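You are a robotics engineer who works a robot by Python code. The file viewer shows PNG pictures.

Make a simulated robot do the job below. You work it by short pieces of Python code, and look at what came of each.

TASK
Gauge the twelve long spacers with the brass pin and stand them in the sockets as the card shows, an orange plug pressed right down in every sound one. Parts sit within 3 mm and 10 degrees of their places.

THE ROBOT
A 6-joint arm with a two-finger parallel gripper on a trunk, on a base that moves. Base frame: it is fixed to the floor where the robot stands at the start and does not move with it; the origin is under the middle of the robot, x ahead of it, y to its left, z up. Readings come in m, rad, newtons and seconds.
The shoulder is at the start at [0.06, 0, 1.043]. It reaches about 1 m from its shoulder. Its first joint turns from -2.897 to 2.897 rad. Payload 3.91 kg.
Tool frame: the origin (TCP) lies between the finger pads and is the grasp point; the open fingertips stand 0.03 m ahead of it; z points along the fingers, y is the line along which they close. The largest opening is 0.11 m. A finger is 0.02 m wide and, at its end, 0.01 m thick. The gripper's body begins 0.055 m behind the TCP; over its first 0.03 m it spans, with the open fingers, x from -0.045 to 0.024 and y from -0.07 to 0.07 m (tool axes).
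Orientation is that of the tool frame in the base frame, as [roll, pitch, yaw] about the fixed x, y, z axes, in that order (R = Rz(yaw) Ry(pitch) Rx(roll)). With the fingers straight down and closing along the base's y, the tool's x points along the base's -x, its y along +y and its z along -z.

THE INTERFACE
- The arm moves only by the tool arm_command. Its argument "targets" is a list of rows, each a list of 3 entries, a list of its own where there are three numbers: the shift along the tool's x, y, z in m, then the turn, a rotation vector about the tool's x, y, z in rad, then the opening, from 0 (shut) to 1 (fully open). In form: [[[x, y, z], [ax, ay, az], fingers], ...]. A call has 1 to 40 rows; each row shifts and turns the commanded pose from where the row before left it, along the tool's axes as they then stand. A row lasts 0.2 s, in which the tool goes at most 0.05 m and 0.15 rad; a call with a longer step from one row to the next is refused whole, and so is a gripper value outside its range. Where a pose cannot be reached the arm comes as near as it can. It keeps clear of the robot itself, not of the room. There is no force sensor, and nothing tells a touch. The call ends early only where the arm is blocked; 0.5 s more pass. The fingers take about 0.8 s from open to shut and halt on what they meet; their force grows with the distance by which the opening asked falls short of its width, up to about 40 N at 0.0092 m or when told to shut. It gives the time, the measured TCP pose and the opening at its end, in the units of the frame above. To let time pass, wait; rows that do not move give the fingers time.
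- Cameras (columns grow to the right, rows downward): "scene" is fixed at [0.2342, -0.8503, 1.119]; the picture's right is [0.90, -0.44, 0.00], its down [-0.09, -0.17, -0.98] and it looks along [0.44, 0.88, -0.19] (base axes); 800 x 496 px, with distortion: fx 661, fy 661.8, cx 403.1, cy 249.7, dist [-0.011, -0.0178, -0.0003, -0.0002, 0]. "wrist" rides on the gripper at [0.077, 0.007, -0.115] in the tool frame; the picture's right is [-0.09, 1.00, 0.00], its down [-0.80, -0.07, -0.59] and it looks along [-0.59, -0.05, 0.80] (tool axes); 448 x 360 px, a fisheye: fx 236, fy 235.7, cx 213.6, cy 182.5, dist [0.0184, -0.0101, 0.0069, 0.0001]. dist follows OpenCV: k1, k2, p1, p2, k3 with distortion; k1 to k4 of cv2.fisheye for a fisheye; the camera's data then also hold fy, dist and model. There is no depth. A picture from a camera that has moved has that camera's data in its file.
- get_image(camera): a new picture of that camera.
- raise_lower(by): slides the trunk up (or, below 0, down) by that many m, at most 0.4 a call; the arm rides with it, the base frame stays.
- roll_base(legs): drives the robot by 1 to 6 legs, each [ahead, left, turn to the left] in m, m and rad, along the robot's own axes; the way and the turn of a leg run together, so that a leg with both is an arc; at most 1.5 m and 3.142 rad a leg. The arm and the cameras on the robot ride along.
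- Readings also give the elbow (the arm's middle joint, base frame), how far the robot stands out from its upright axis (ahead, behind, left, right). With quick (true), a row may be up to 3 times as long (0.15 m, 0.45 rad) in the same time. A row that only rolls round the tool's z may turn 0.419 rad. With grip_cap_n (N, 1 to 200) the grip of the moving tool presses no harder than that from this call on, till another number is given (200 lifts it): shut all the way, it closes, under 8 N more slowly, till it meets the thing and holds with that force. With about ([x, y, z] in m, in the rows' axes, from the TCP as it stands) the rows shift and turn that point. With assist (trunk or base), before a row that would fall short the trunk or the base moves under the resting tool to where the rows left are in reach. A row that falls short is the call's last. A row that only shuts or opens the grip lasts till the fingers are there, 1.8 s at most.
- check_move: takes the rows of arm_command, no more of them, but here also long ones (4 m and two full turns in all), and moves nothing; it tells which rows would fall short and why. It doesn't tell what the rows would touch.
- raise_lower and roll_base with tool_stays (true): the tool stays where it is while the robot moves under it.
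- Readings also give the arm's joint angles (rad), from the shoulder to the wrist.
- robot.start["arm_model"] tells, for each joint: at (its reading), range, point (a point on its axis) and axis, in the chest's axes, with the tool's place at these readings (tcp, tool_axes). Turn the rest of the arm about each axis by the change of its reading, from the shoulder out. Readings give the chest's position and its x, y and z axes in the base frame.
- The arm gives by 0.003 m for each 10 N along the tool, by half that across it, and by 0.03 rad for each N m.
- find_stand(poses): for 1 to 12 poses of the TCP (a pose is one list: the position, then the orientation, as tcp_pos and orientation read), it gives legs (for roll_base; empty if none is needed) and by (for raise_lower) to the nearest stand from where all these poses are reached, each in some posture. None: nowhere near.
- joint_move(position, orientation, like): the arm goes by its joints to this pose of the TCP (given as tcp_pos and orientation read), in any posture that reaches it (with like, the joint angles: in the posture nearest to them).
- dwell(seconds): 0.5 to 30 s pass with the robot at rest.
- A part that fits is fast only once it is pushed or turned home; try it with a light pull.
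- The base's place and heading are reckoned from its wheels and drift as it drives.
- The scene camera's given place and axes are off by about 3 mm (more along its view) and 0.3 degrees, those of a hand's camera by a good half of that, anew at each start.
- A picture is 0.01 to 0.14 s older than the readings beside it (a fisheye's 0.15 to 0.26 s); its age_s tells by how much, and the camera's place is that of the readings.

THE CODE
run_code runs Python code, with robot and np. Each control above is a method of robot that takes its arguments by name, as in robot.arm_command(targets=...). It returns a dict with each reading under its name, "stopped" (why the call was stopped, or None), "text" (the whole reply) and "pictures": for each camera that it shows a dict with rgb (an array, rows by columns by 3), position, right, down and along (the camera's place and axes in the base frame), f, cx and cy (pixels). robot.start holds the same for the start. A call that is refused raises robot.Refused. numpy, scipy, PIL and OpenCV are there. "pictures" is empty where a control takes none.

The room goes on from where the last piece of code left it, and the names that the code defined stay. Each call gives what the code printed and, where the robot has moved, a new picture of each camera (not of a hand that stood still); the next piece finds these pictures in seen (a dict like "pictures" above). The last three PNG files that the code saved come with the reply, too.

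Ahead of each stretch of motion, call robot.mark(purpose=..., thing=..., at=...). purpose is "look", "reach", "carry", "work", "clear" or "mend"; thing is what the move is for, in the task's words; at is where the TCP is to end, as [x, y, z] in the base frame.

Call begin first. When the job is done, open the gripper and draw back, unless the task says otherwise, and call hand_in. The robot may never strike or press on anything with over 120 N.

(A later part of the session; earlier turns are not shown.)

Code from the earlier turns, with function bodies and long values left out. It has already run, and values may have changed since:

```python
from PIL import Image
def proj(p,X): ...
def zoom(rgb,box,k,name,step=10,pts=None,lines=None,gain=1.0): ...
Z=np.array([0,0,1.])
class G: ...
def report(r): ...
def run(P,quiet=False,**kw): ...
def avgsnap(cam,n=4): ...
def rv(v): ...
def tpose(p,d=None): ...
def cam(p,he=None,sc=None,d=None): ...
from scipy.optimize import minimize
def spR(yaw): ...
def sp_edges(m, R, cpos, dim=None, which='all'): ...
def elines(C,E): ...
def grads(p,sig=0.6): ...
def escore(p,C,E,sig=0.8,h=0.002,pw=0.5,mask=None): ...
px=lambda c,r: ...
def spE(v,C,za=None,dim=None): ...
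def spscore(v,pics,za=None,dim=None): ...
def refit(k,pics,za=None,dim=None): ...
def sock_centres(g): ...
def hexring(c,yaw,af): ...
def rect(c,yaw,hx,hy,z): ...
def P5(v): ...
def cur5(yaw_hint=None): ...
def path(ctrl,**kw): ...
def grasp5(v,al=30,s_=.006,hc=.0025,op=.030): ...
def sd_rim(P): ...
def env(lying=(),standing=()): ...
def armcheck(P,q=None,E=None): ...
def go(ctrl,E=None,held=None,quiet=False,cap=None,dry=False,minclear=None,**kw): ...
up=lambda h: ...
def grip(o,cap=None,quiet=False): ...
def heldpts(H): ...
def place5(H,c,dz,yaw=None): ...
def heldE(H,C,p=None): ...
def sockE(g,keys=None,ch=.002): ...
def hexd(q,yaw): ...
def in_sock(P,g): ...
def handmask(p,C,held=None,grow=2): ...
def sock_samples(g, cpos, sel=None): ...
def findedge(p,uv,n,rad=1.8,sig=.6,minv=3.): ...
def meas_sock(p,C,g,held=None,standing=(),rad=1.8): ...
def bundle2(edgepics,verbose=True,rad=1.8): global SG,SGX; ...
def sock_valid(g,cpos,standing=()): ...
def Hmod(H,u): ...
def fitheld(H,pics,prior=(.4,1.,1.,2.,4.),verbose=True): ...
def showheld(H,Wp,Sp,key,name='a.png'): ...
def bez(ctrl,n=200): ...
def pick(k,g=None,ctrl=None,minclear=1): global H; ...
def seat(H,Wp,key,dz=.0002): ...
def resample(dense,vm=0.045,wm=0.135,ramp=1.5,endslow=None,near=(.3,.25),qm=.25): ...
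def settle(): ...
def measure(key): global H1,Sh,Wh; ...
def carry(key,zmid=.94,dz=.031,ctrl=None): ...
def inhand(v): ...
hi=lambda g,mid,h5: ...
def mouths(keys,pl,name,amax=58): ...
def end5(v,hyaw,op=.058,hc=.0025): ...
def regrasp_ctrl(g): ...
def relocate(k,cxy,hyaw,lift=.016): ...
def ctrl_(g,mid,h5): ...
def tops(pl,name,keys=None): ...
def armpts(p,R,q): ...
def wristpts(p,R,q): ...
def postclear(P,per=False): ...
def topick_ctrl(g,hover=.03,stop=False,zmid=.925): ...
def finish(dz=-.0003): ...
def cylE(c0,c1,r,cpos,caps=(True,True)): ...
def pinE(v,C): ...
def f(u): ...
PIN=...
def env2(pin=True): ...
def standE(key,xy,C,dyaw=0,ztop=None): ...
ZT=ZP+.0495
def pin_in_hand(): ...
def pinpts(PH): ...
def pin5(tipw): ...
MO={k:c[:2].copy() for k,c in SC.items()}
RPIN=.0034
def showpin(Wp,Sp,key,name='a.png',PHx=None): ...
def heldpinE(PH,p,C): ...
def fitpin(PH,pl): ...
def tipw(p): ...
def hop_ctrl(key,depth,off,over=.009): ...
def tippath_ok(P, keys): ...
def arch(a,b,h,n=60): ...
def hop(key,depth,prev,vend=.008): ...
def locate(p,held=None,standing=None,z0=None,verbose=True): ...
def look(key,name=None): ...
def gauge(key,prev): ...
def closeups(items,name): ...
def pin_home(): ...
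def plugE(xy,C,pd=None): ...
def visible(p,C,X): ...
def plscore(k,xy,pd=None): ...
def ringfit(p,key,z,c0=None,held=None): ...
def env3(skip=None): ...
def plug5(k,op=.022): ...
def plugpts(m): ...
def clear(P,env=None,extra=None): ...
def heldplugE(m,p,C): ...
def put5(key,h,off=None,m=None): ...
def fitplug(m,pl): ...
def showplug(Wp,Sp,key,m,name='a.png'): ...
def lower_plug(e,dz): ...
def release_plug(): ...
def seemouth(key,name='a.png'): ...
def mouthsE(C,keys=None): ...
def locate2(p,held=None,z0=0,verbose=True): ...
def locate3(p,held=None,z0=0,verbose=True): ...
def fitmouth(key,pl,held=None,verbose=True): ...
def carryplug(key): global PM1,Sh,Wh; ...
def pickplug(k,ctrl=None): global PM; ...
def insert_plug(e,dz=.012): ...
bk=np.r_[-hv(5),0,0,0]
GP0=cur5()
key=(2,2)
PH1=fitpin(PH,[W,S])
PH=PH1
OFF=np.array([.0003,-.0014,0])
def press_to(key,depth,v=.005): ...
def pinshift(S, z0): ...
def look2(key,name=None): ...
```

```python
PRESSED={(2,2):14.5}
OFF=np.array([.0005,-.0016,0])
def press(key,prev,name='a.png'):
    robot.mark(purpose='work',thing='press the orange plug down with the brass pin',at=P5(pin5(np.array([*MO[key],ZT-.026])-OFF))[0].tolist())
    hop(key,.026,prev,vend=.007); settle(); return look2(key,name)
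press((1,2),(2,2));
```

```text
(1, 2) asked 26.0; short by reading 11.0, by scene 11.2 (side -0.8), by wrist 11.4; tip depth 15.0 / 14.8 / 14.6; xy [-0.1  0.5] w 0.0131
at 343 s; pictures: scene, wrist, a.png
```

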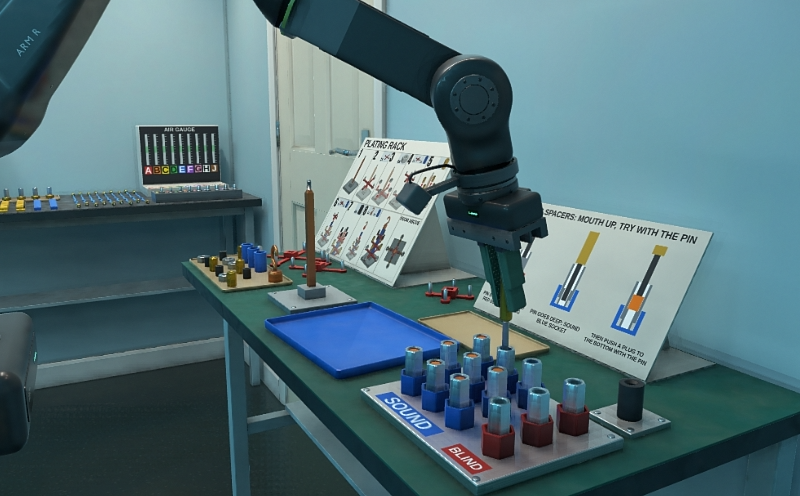

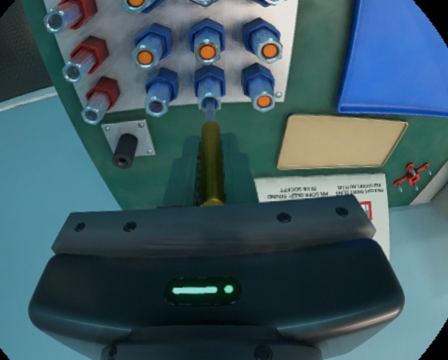

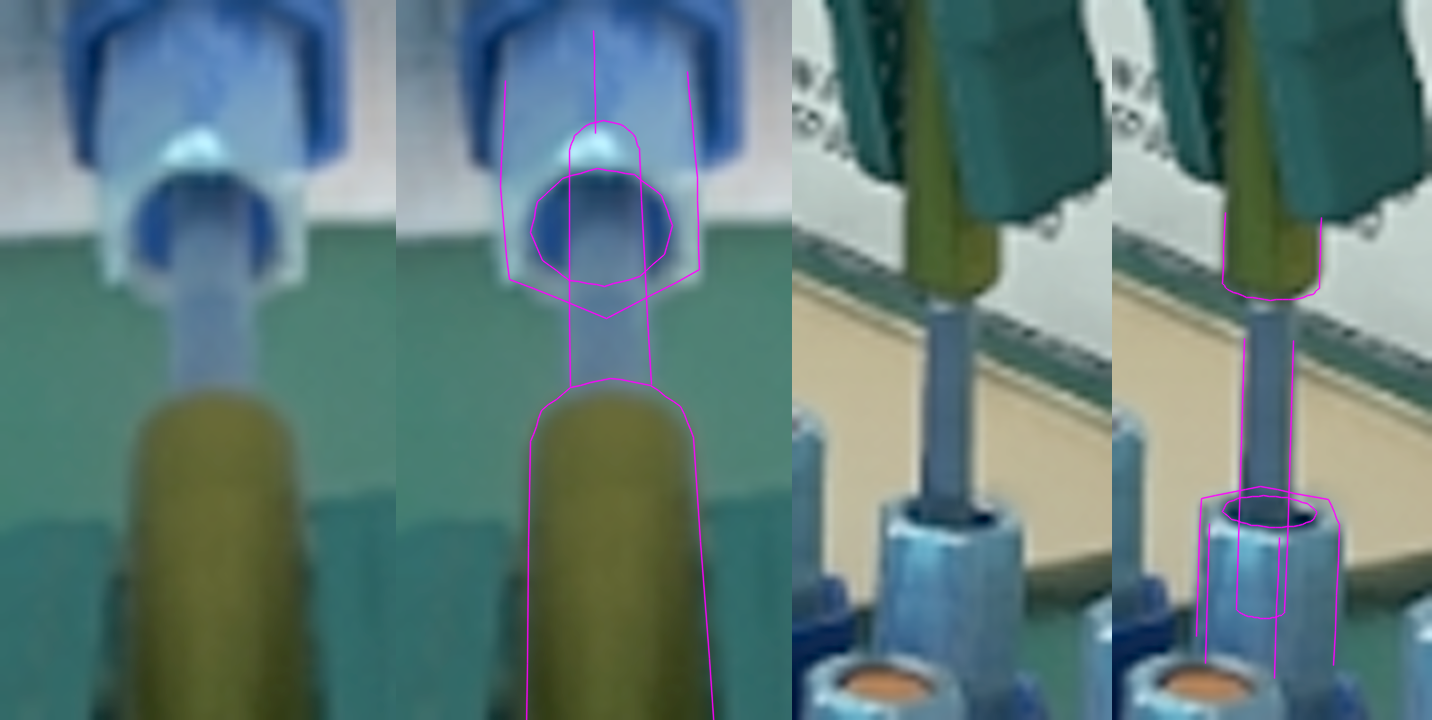

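```python
OFF=np.array([.0004,-.0014,0])
def look2(key,name=None):
    sh=G.last['tcp_pos'][2]-G.cp[2]; cz=(ZT-(G.cp+G.cR@PH[0])[2])*1000
    Wb=avgsnap('wrist',2);Sb=avgsnap('scene',3); u=pinshift(Sb,sh); locate3(Wb,pinpts(PH),z0=u[1]*.001,verbose=False)
    e=(tipw(Wb)-[*MO[key],ZT])*1000; PRESSED[key]=round((cz-u[1]-e[2])/2,1)
    print(key,'asked %.1f; short by reading %.1f, by scene %.1f (side %.1f), by wrist %.1f; tip depth %.1f / %.1f / %.1f; xy'%(cz,sh*1000,u[1],u[0],Wb['d'][2]*1000,cz-sh*1000,cz-u[1],-e[2]),np.round(e[:2],1),'w',G.last['width'])
    return showpin(Wb,Sb,key,name)
PRESSED[(1,2)]=14.7
press((0,2),(1,2),'a.png'); assert 14.1<PRESSED[(0,2)]<15.6
press((0,1),(0,2),'b.png');
```

```text
(0, 2) asked 26.0; short by reading 11.7, by scene 11.6 (side 0.4), by wrist 12.0; tip depth 14.3 / 14.4 / 14.0; xy [ 1.1 -0.6] w 0.0131
(0, 1) asked 26.0; short by reading 10.5, by scene 11.0 (side 0.6), by wrist 11.7; tip depth 15.5 / 15.0 / 14.3; xy [ 0.7 -0.5] w 0.0131
at 349 s; pictures: scene, wrist, a.png, b.png
```

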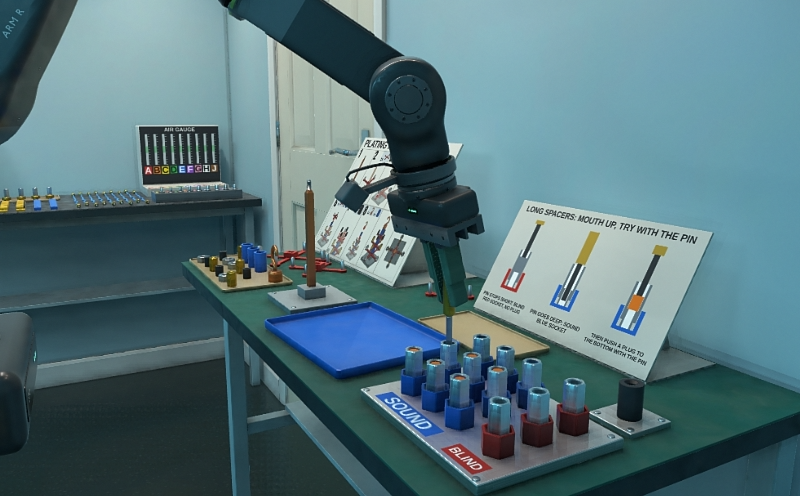

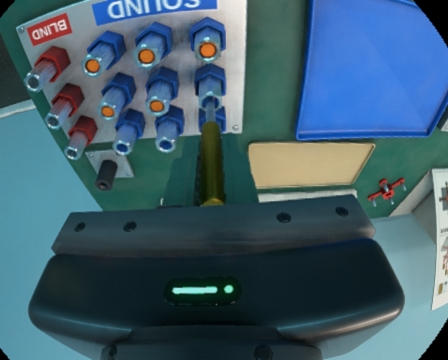

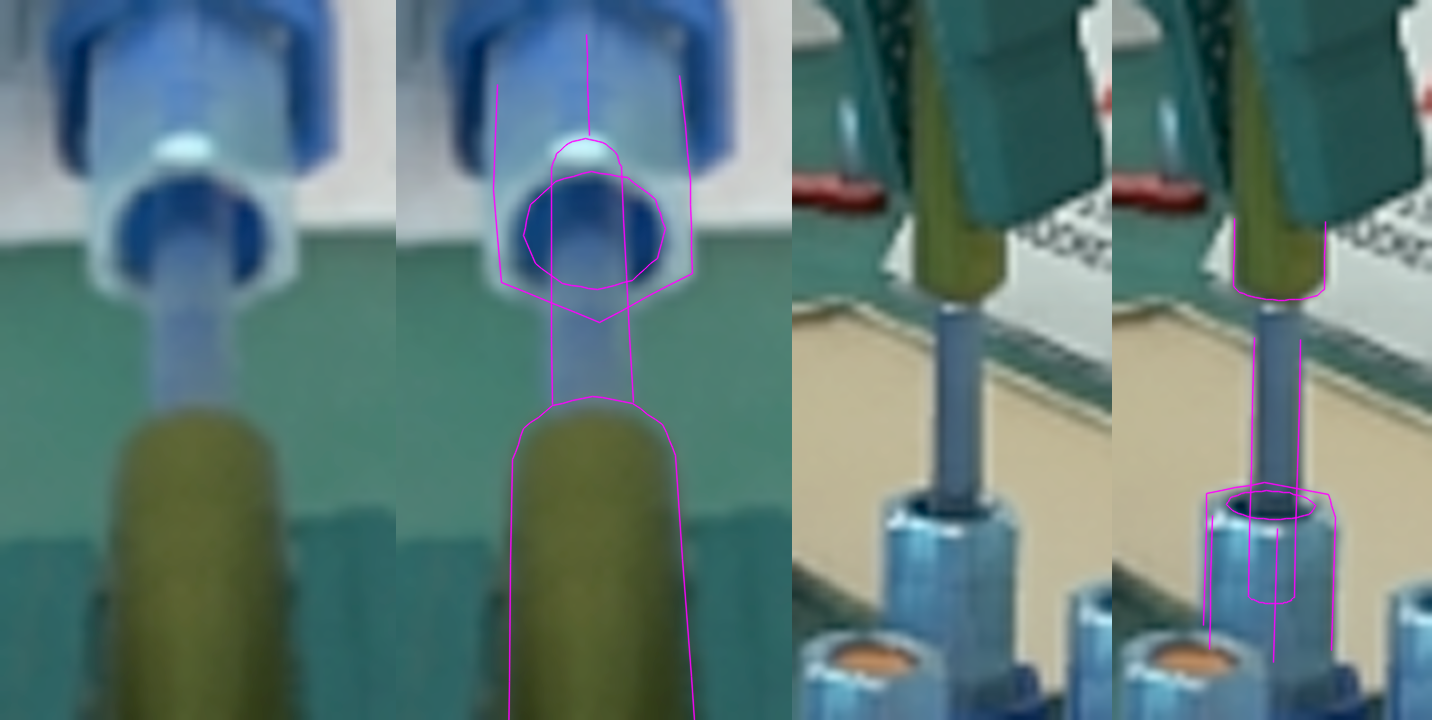

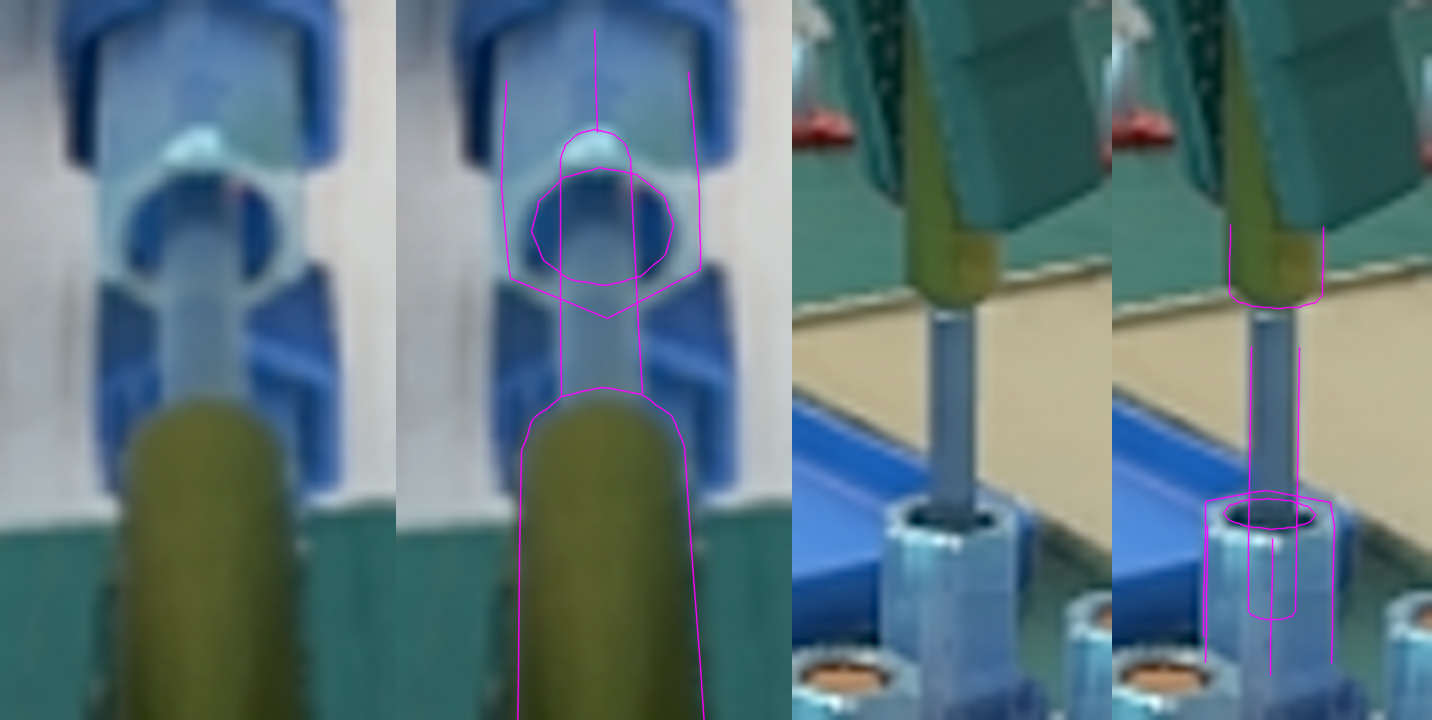

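```python
prev=(0,1)
for k,nm in [((0,0),'a.png'),((1,0),'b.png'),((1,1),'c.png')]:
    press(k,prev,nm); prev=k; assert 14.0<PRESSED[k]<15.7
```

```text
(0, 0) asked 26.0; short by reading 10.4, by scene 11.7 (side 0.9), by wrist 11.9; tip depth 15.6 / 14.3 / 14.1; xy [1.3 0.1] w 0.0131
(1, 0) asked 26.0; short by reading 10.2, by scene 11.1 (side 0.7), by wrist 11.7; tip depth 15.8 / 14.9 / 14.3; xy [ 0.2 -1.5] w 0.0131
(1, 1) asked 26.0; short by reading 10.7, by scene 11.2 (side 0.2), by wrist 11.7; tip depth 15.3 / 14.8 / 14.3; xy [ 0.5 -0.8] w 0.0131
at 358 s; pictures: scene, wrist, a.png, b.png, c.png
```

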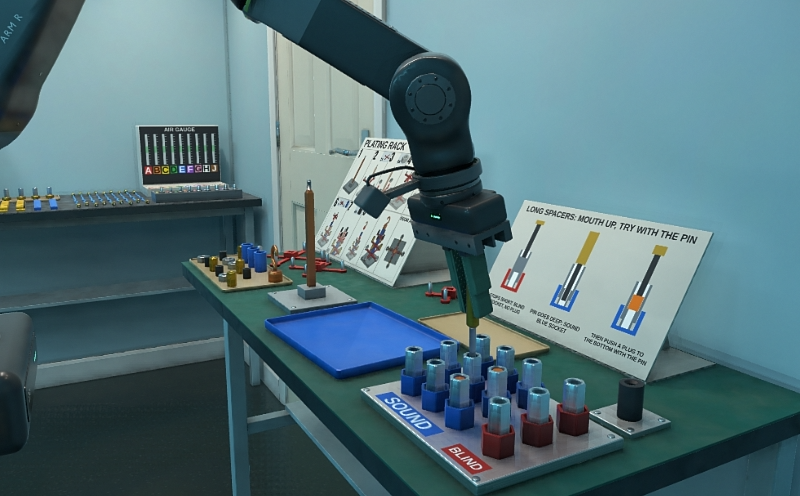

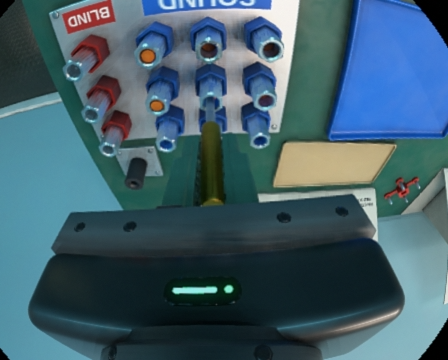

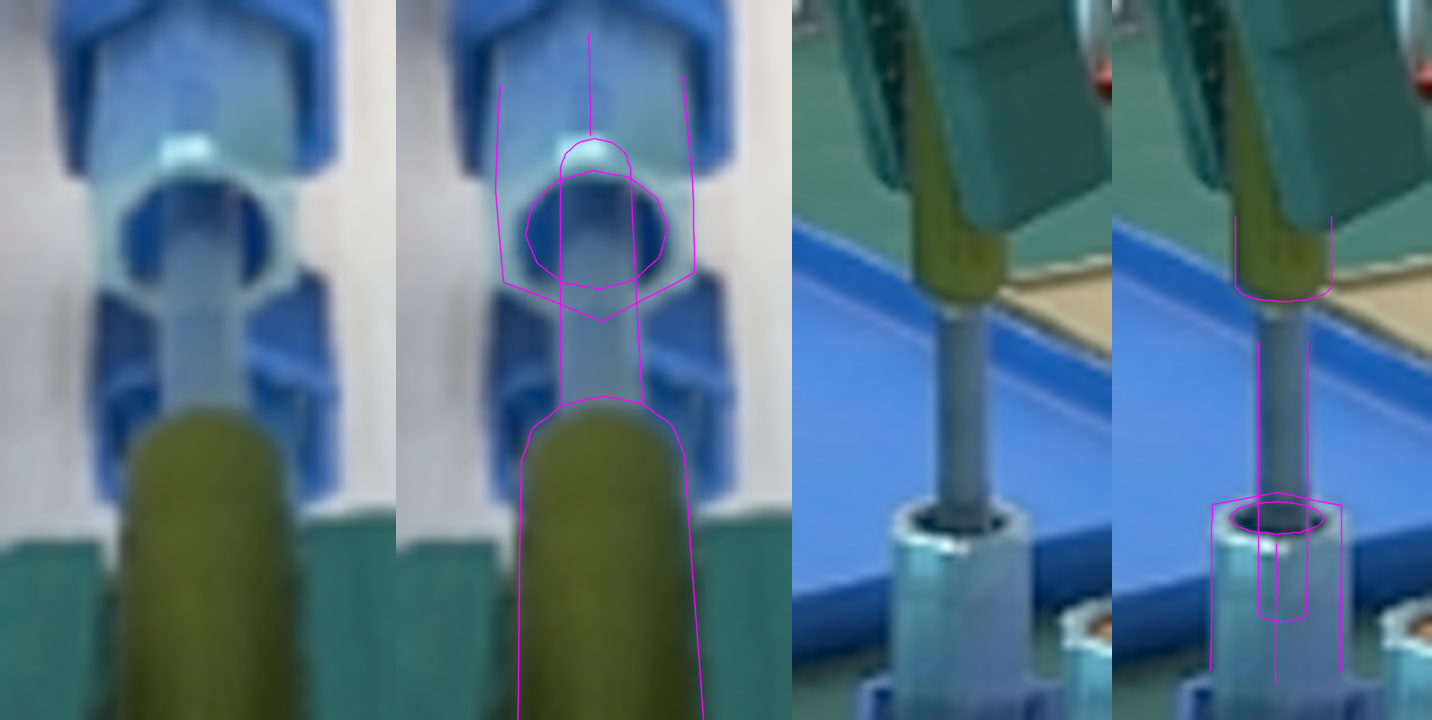

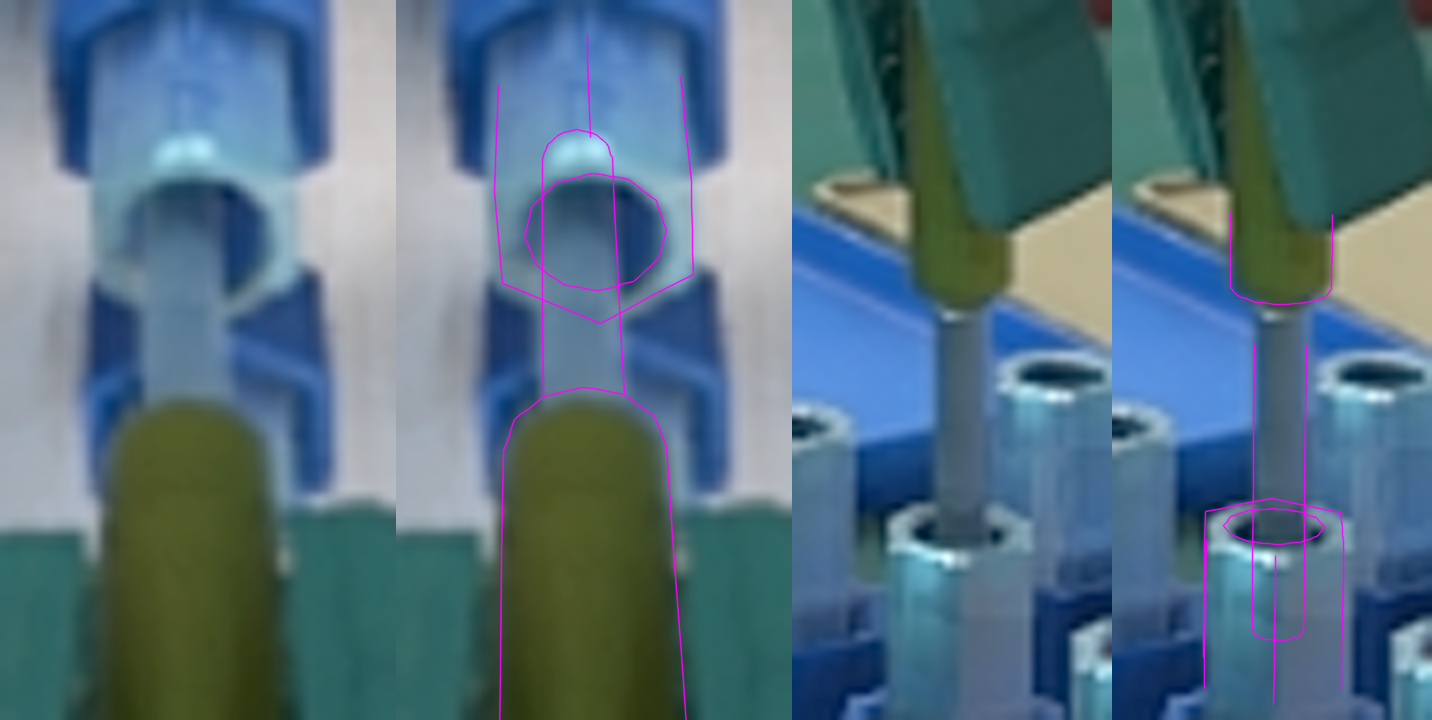

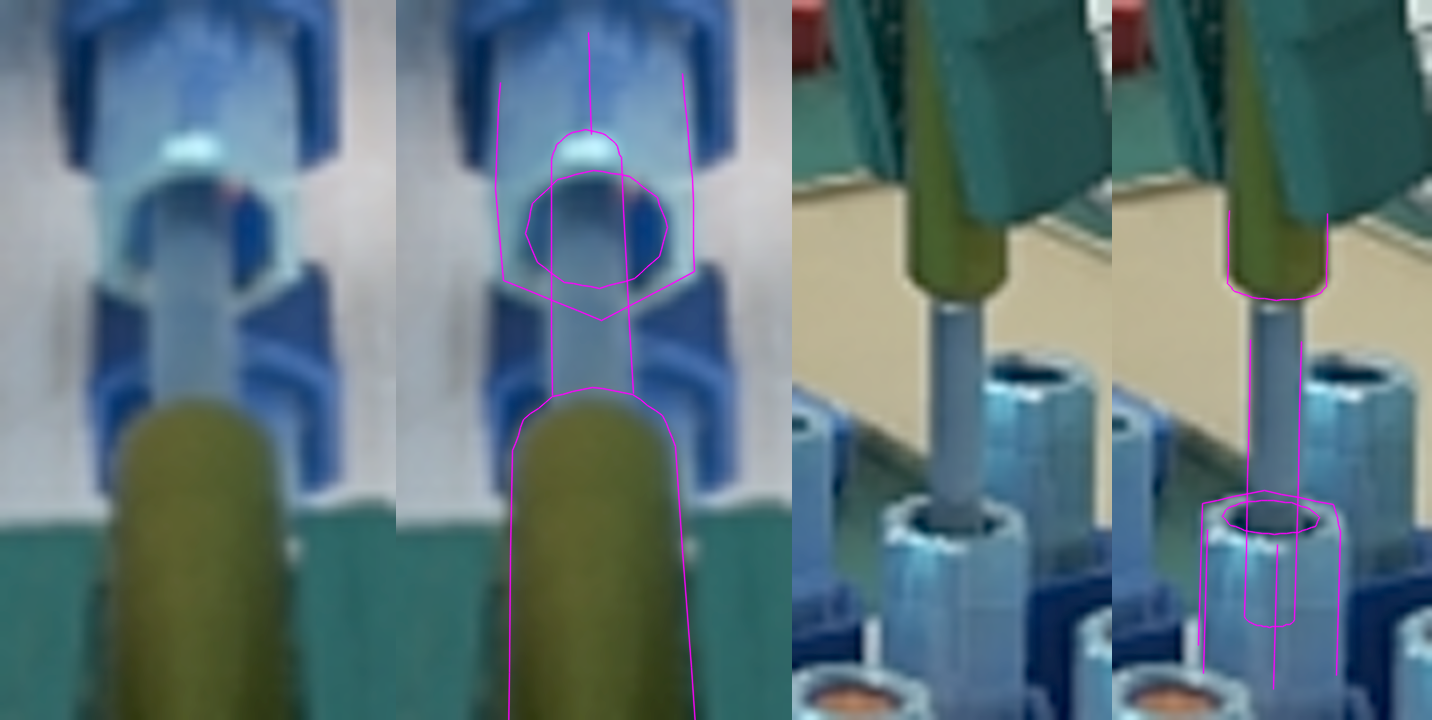

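```python
for k,nm in [((2,1),'a.png'),((2,0),'b.png')]:
    press(k,prev,nm); prev=k; assert 14.0<PRESSED[k]<15.7
    if k==(2,1): W21=avgsnap('wrist',3); zoom(W21['rgb'],(100,10,330,160),7,'c.png',gain=1.4,step=0)
print(PRESSED)
```

```text
(2, 1) asked 26.0; short by reading 10.9, by scene 10.9 (side 0.0), by wrist 11.0; tip depth 15.1 / 15.1 / 15.0; xy [-0.3 -1.3] w 0.0131
(2, 0) asked 26.0; short by reading 10.6, by scene 11.4 (side -0.4), by wrist 11.7; tip depth 15.4 / 14.6 / 14.3; xy [-0.3 -0.2] w 0.0131
{(2, 2): 14.5, (1, 2): 14.7, (0, 2): np.float64(14.2), (0, 1): np.float64(14.7), (0, 0): np.float64(14.2), (1, 0): np.float64(14.6), (1, 1): np.float64(14.5), (2, 1): np.float64(15.0), (2, 0): np.float64(14.5)}
at 364 s; pictures: scene, wrist, a.png, c.png, b.png
```

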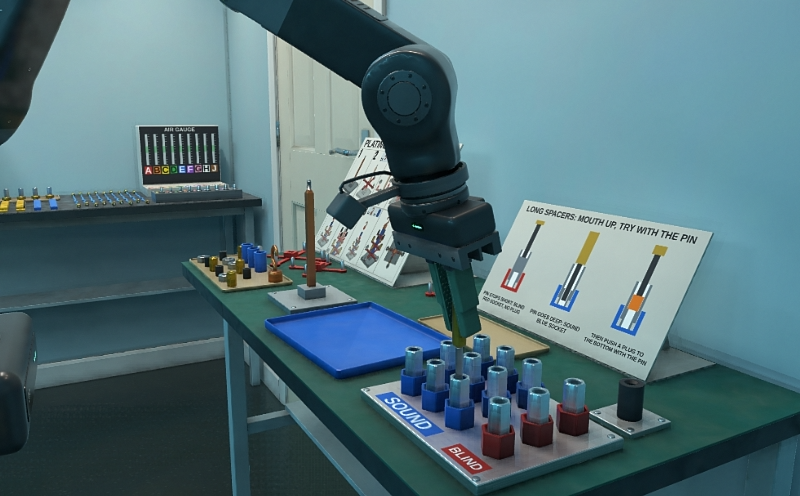

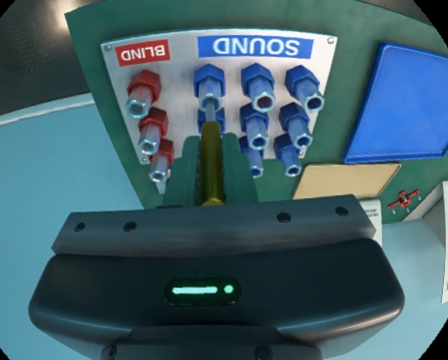

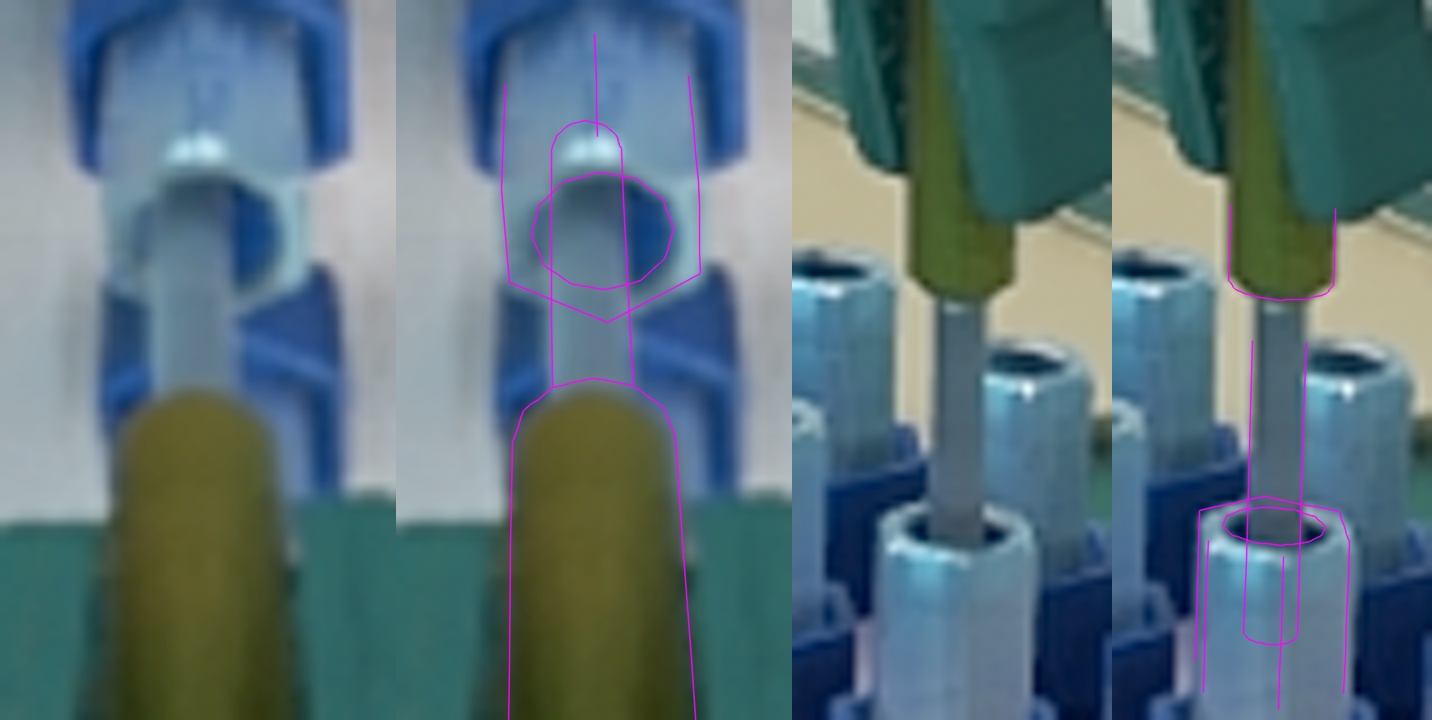

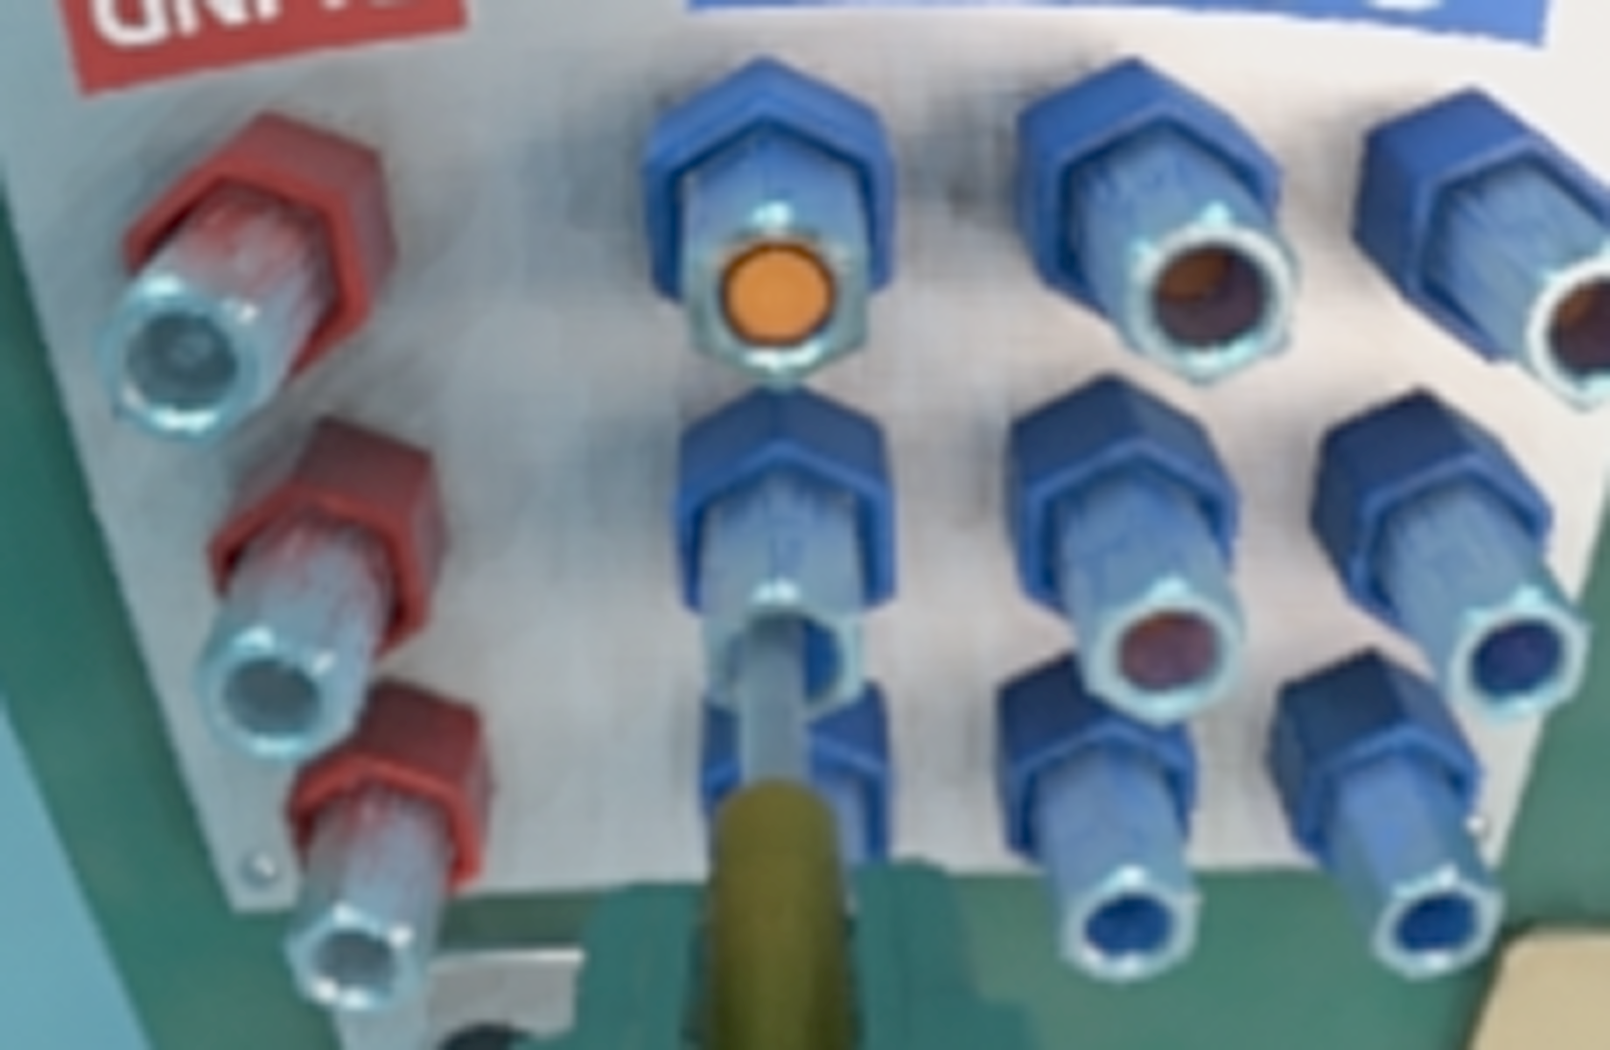

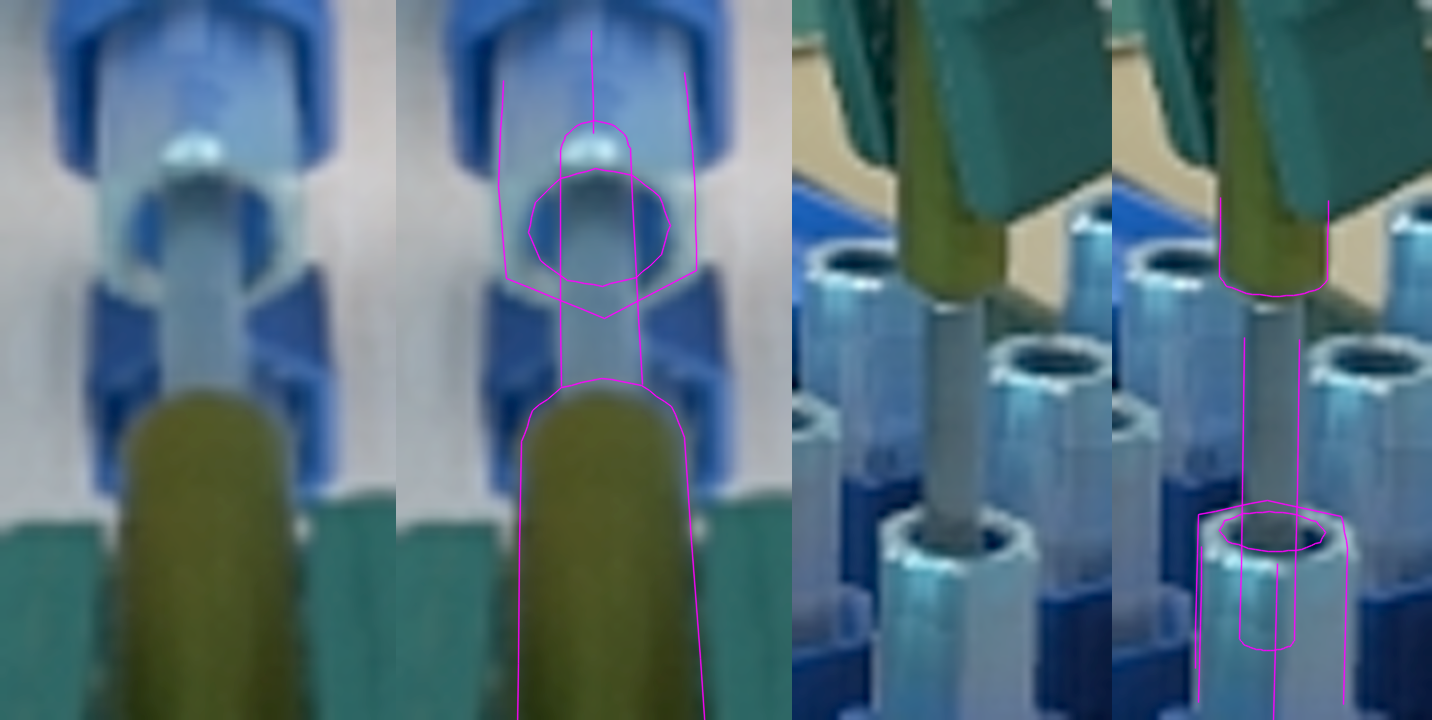

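```python
locate3(W21,pinpts(PH),z0=.011); C=cam(W21); th=np.linspace(0,2*np.pi,25)
L=[proj(C,np.c_[MO[k][0]+.0058*np.cos(th),MO[k][1]+.0058*np.sin(th),np.full(25,ZT-.0145)]) for k in [(1,0),(0,0)]]
Image.fromarray(np.hstack([zoom(W21['rgb'],(250,25,345,80),9,None,lines=l,gain=1.8,step=0) for l in (None,L)])).save('b.png')
GP0[1]-=.0008
pin_home()
S=avgsnap('scene',3); W=avgsnap('wrist',3); C=cam(S); u,v=proj(C,[PIN[0],PIN[1],.87])[0]
E=cylE(np.array([PIN[0],PIN[1],.8523]),np.array([PIN[0],PIN[1],.9194]),.0066,C['position'])
Image.fromarray(np.hstack([zoom(S['rgb'],(u-40,v-60,u+40,v+70),5,None,lines=l,step=0) for l in (None,elines(C,E))]+[zoom(W['rgb'],(170,70,250,200),5,None,step=0,gain=1.2)])).save('a.png')
```

```text
pose offset [ 0.14 -2.22 11.01 -5.7   0.49  4.12] n 217 rms 0.35
[[564.6, -320.4, 847.0], [564.6, -320.4, 864.1], [577.9, -324.6, 875.2], [597.8, -330.9, 876.8], [617.7, -337.2, 877.0], [637.7, -343.6, 876.5], [657.6, -349.9, 875.5], [677.5, -356.2, 874.0], [697.4, -362.5, 871.8], [717.1, -368.7, 868.8], [736.4, -374.9, 863.5], [741.8, -376.6, 848.6], [741.8, -376.6, 835.7], [741.8, -376.6, 824.9], [741.8, -376.6, 815.7], [741.8, -376.6, 808.0], [741.8, -376.6, 804.6]]
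t 367.5 tcp [ 0.7392 -0.3795  0.8991] err mm [ 0.5 -2.1  1.5] rot err deg [-0.18 -0.2   0.19] w 0.0131 q [ 0.46  1.23  0.55  0.15  1.13 -0.6 ] chest z 1.0431
at 369 s; pictures: scene, wrist, b.png, a.png
```

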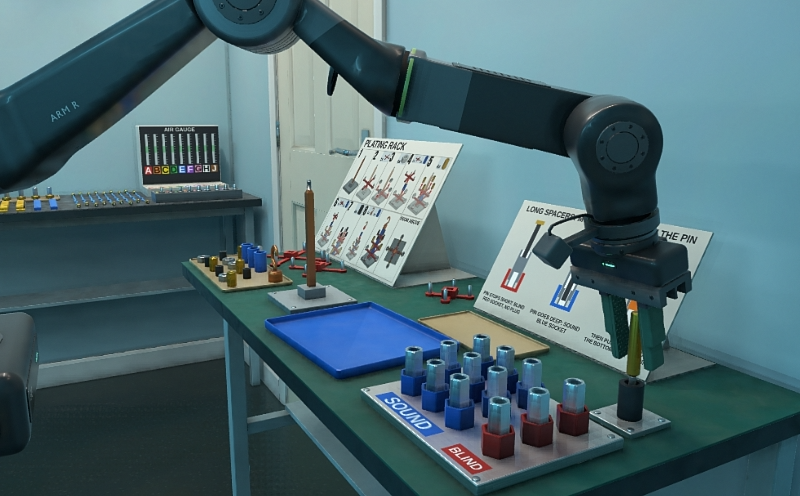

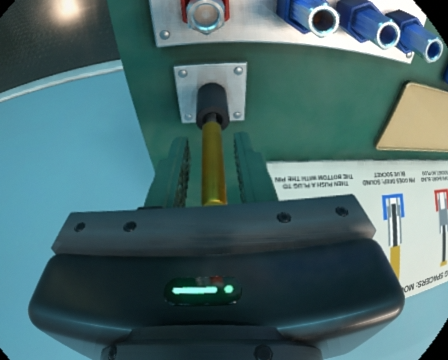

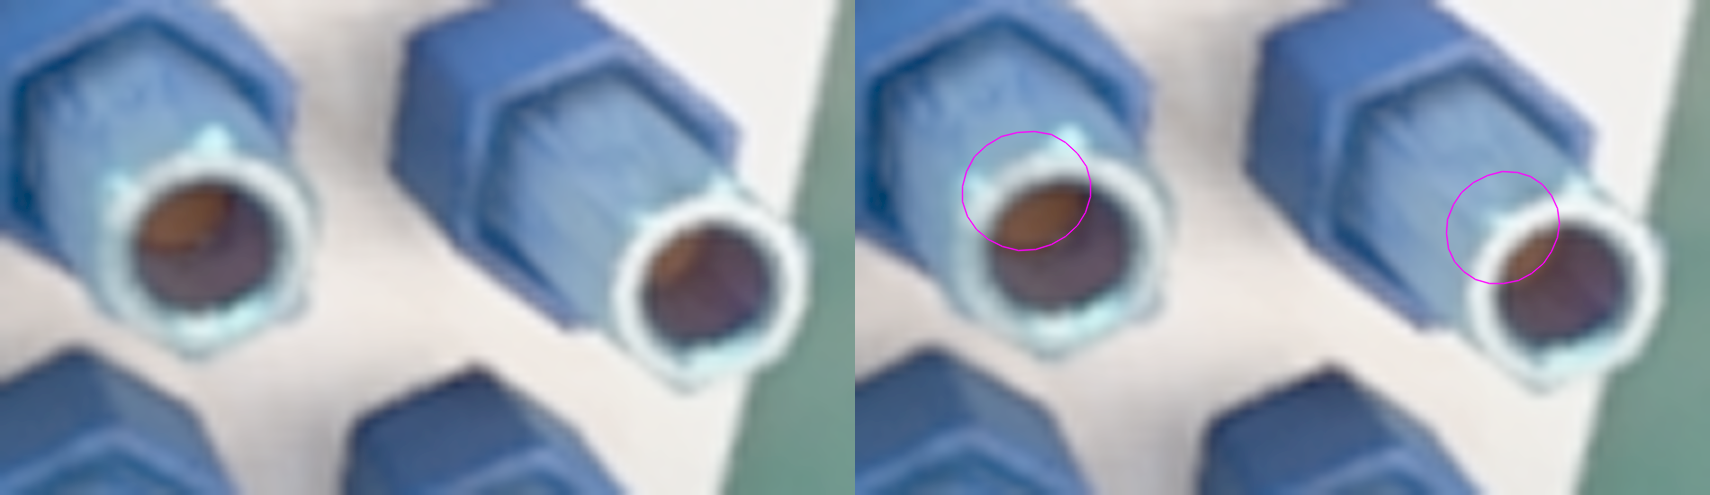

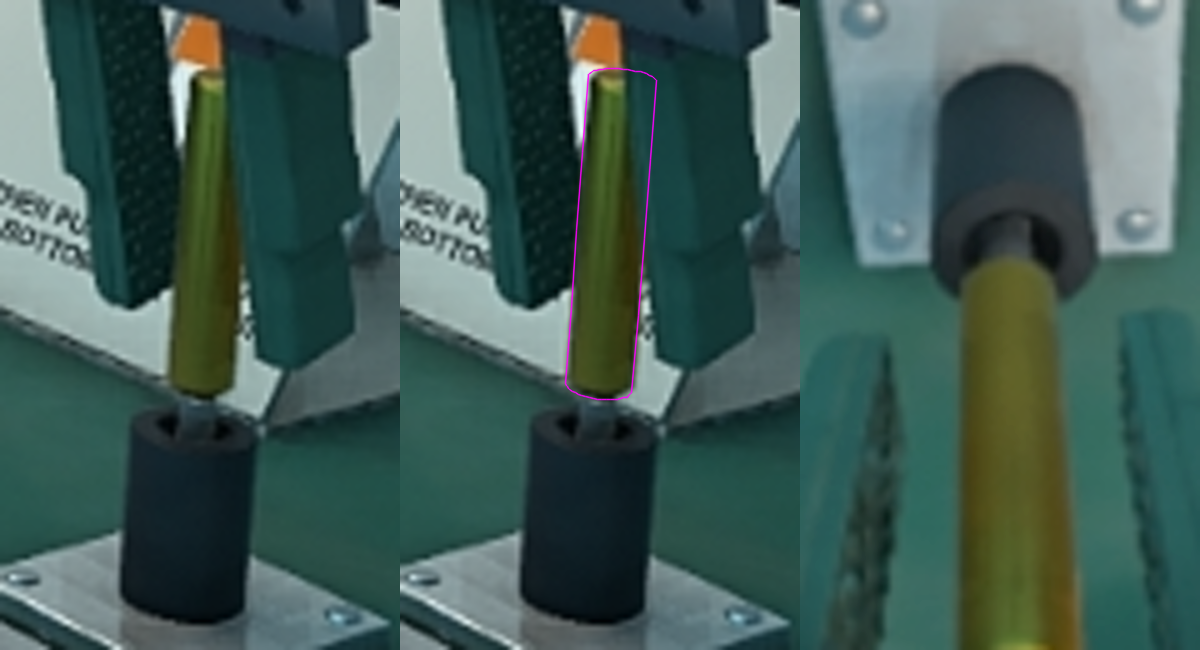

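```python
c=cur5(); op=lambda v,o:np.r_[v[:5],o]
end=op(c+up(.15)+bk*.07,.11)
ctrl=[op(c+up(.025)+bk*.014,.035),op(c+up(.08)+bk*.042,.08),end]
go(ctrl,env2(),dry=True)
robot.mark(purpose='clear',thing='brass pin and spacers',at=P5(end)[0].tolist())
go(ctrl,env2(),minclear=3); settle()
Wf=avgsnap('wrist',4); Sf=avgsnap('scene',4); locate3(Wf); Sf['d']=Wf['d']
for k in MO: fitmouth(k,[Wf,Sf])
C=cam(Sf); zoom(Sf['rgb'],(350,290,690,496),5,'a.png',lines=elines(C,mouthsE(C)),step=0,gain=1.2)
zoom(Wf['rgb'],(140,20,340,160),8,'b.png',step=0,gain=1.3)
S0=robot.start['pictures']['scene']['rgb']; Image.fromarray(np.vstack([S0,Sf['rgb']])).resize((1200,1488),Image.LANCZOS).save('c.png')
```

```text
clear {'pin/fing': (7.7, 0)} {'n': 8, 'maxstep': [0.01, 0.07, 0.05, 0.0, 0.04, 0.01], 'lim': 0.51, 'j6min': 1.14, 'arm': {}}
clear {'pin/fing': (7.7, 0)} {'n': 8, 'maxstep': [0.01, 0.07, 0.05, 0.0, 0.04, 0.01], 'lim': 0.51, 'j6min': 1.14, 'arm': {}}
t 370.9 tcp [ 0.6698 -0.3845  1.0476] err mm [ 0.8 -1.   0. ] rot err deg [ 0.07 -0.41  0.2 ] w 0.1086 q [ 0.52  0.94  0.71  0.16  1.27 -0.64] chest z 1.0431 
pose offset [-0.14 -1.38 -0.1  -2.94  0.31 -0.26] n 131 rms 0.42
(0, 0) mouth shift [ 0.12 -1.3 ] off socket [-0.36 -1.22]
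(0, 1) mouth shift [-0.25  0.09] off socket [-0.47  0.18]
(0, 2) mouth shift [-0.37 -0.17] off socket [-0.39 -0.32]
(1, 0) mouth shift [ 0.76 -0.18] off socket [0.44 0.03]
(1, 1) mouth shift [0.13 0.27] off socket [0.15 0.04]
(1, 2) mouth shift [-0.84 -0.43] off socket [-1.15 -0.88]
(2, 0) mouth shift [-0.29 -1.13] off socket [-0.86 -0.65]
(2, 1) mouth shift [-0.27 -0.58] off socket [-0.81 -1.43]
(2, 2) mouth shift [-0.84 -1.07] off socket [-1.02 -1.35]
(3, 0) mouth shift [-0.2  -1.13] off socket [-0.4  -1.33]
(3, 1) mouth shift [ 0.23 -0.64] off socket [-0.22 -0.87]
(3, 2) mouth shift [ 0.05 -0.15] off socket [-0.36 -0.07]
at 371 s; pictures: scene, wrist, a.png, b.png, c.png
```

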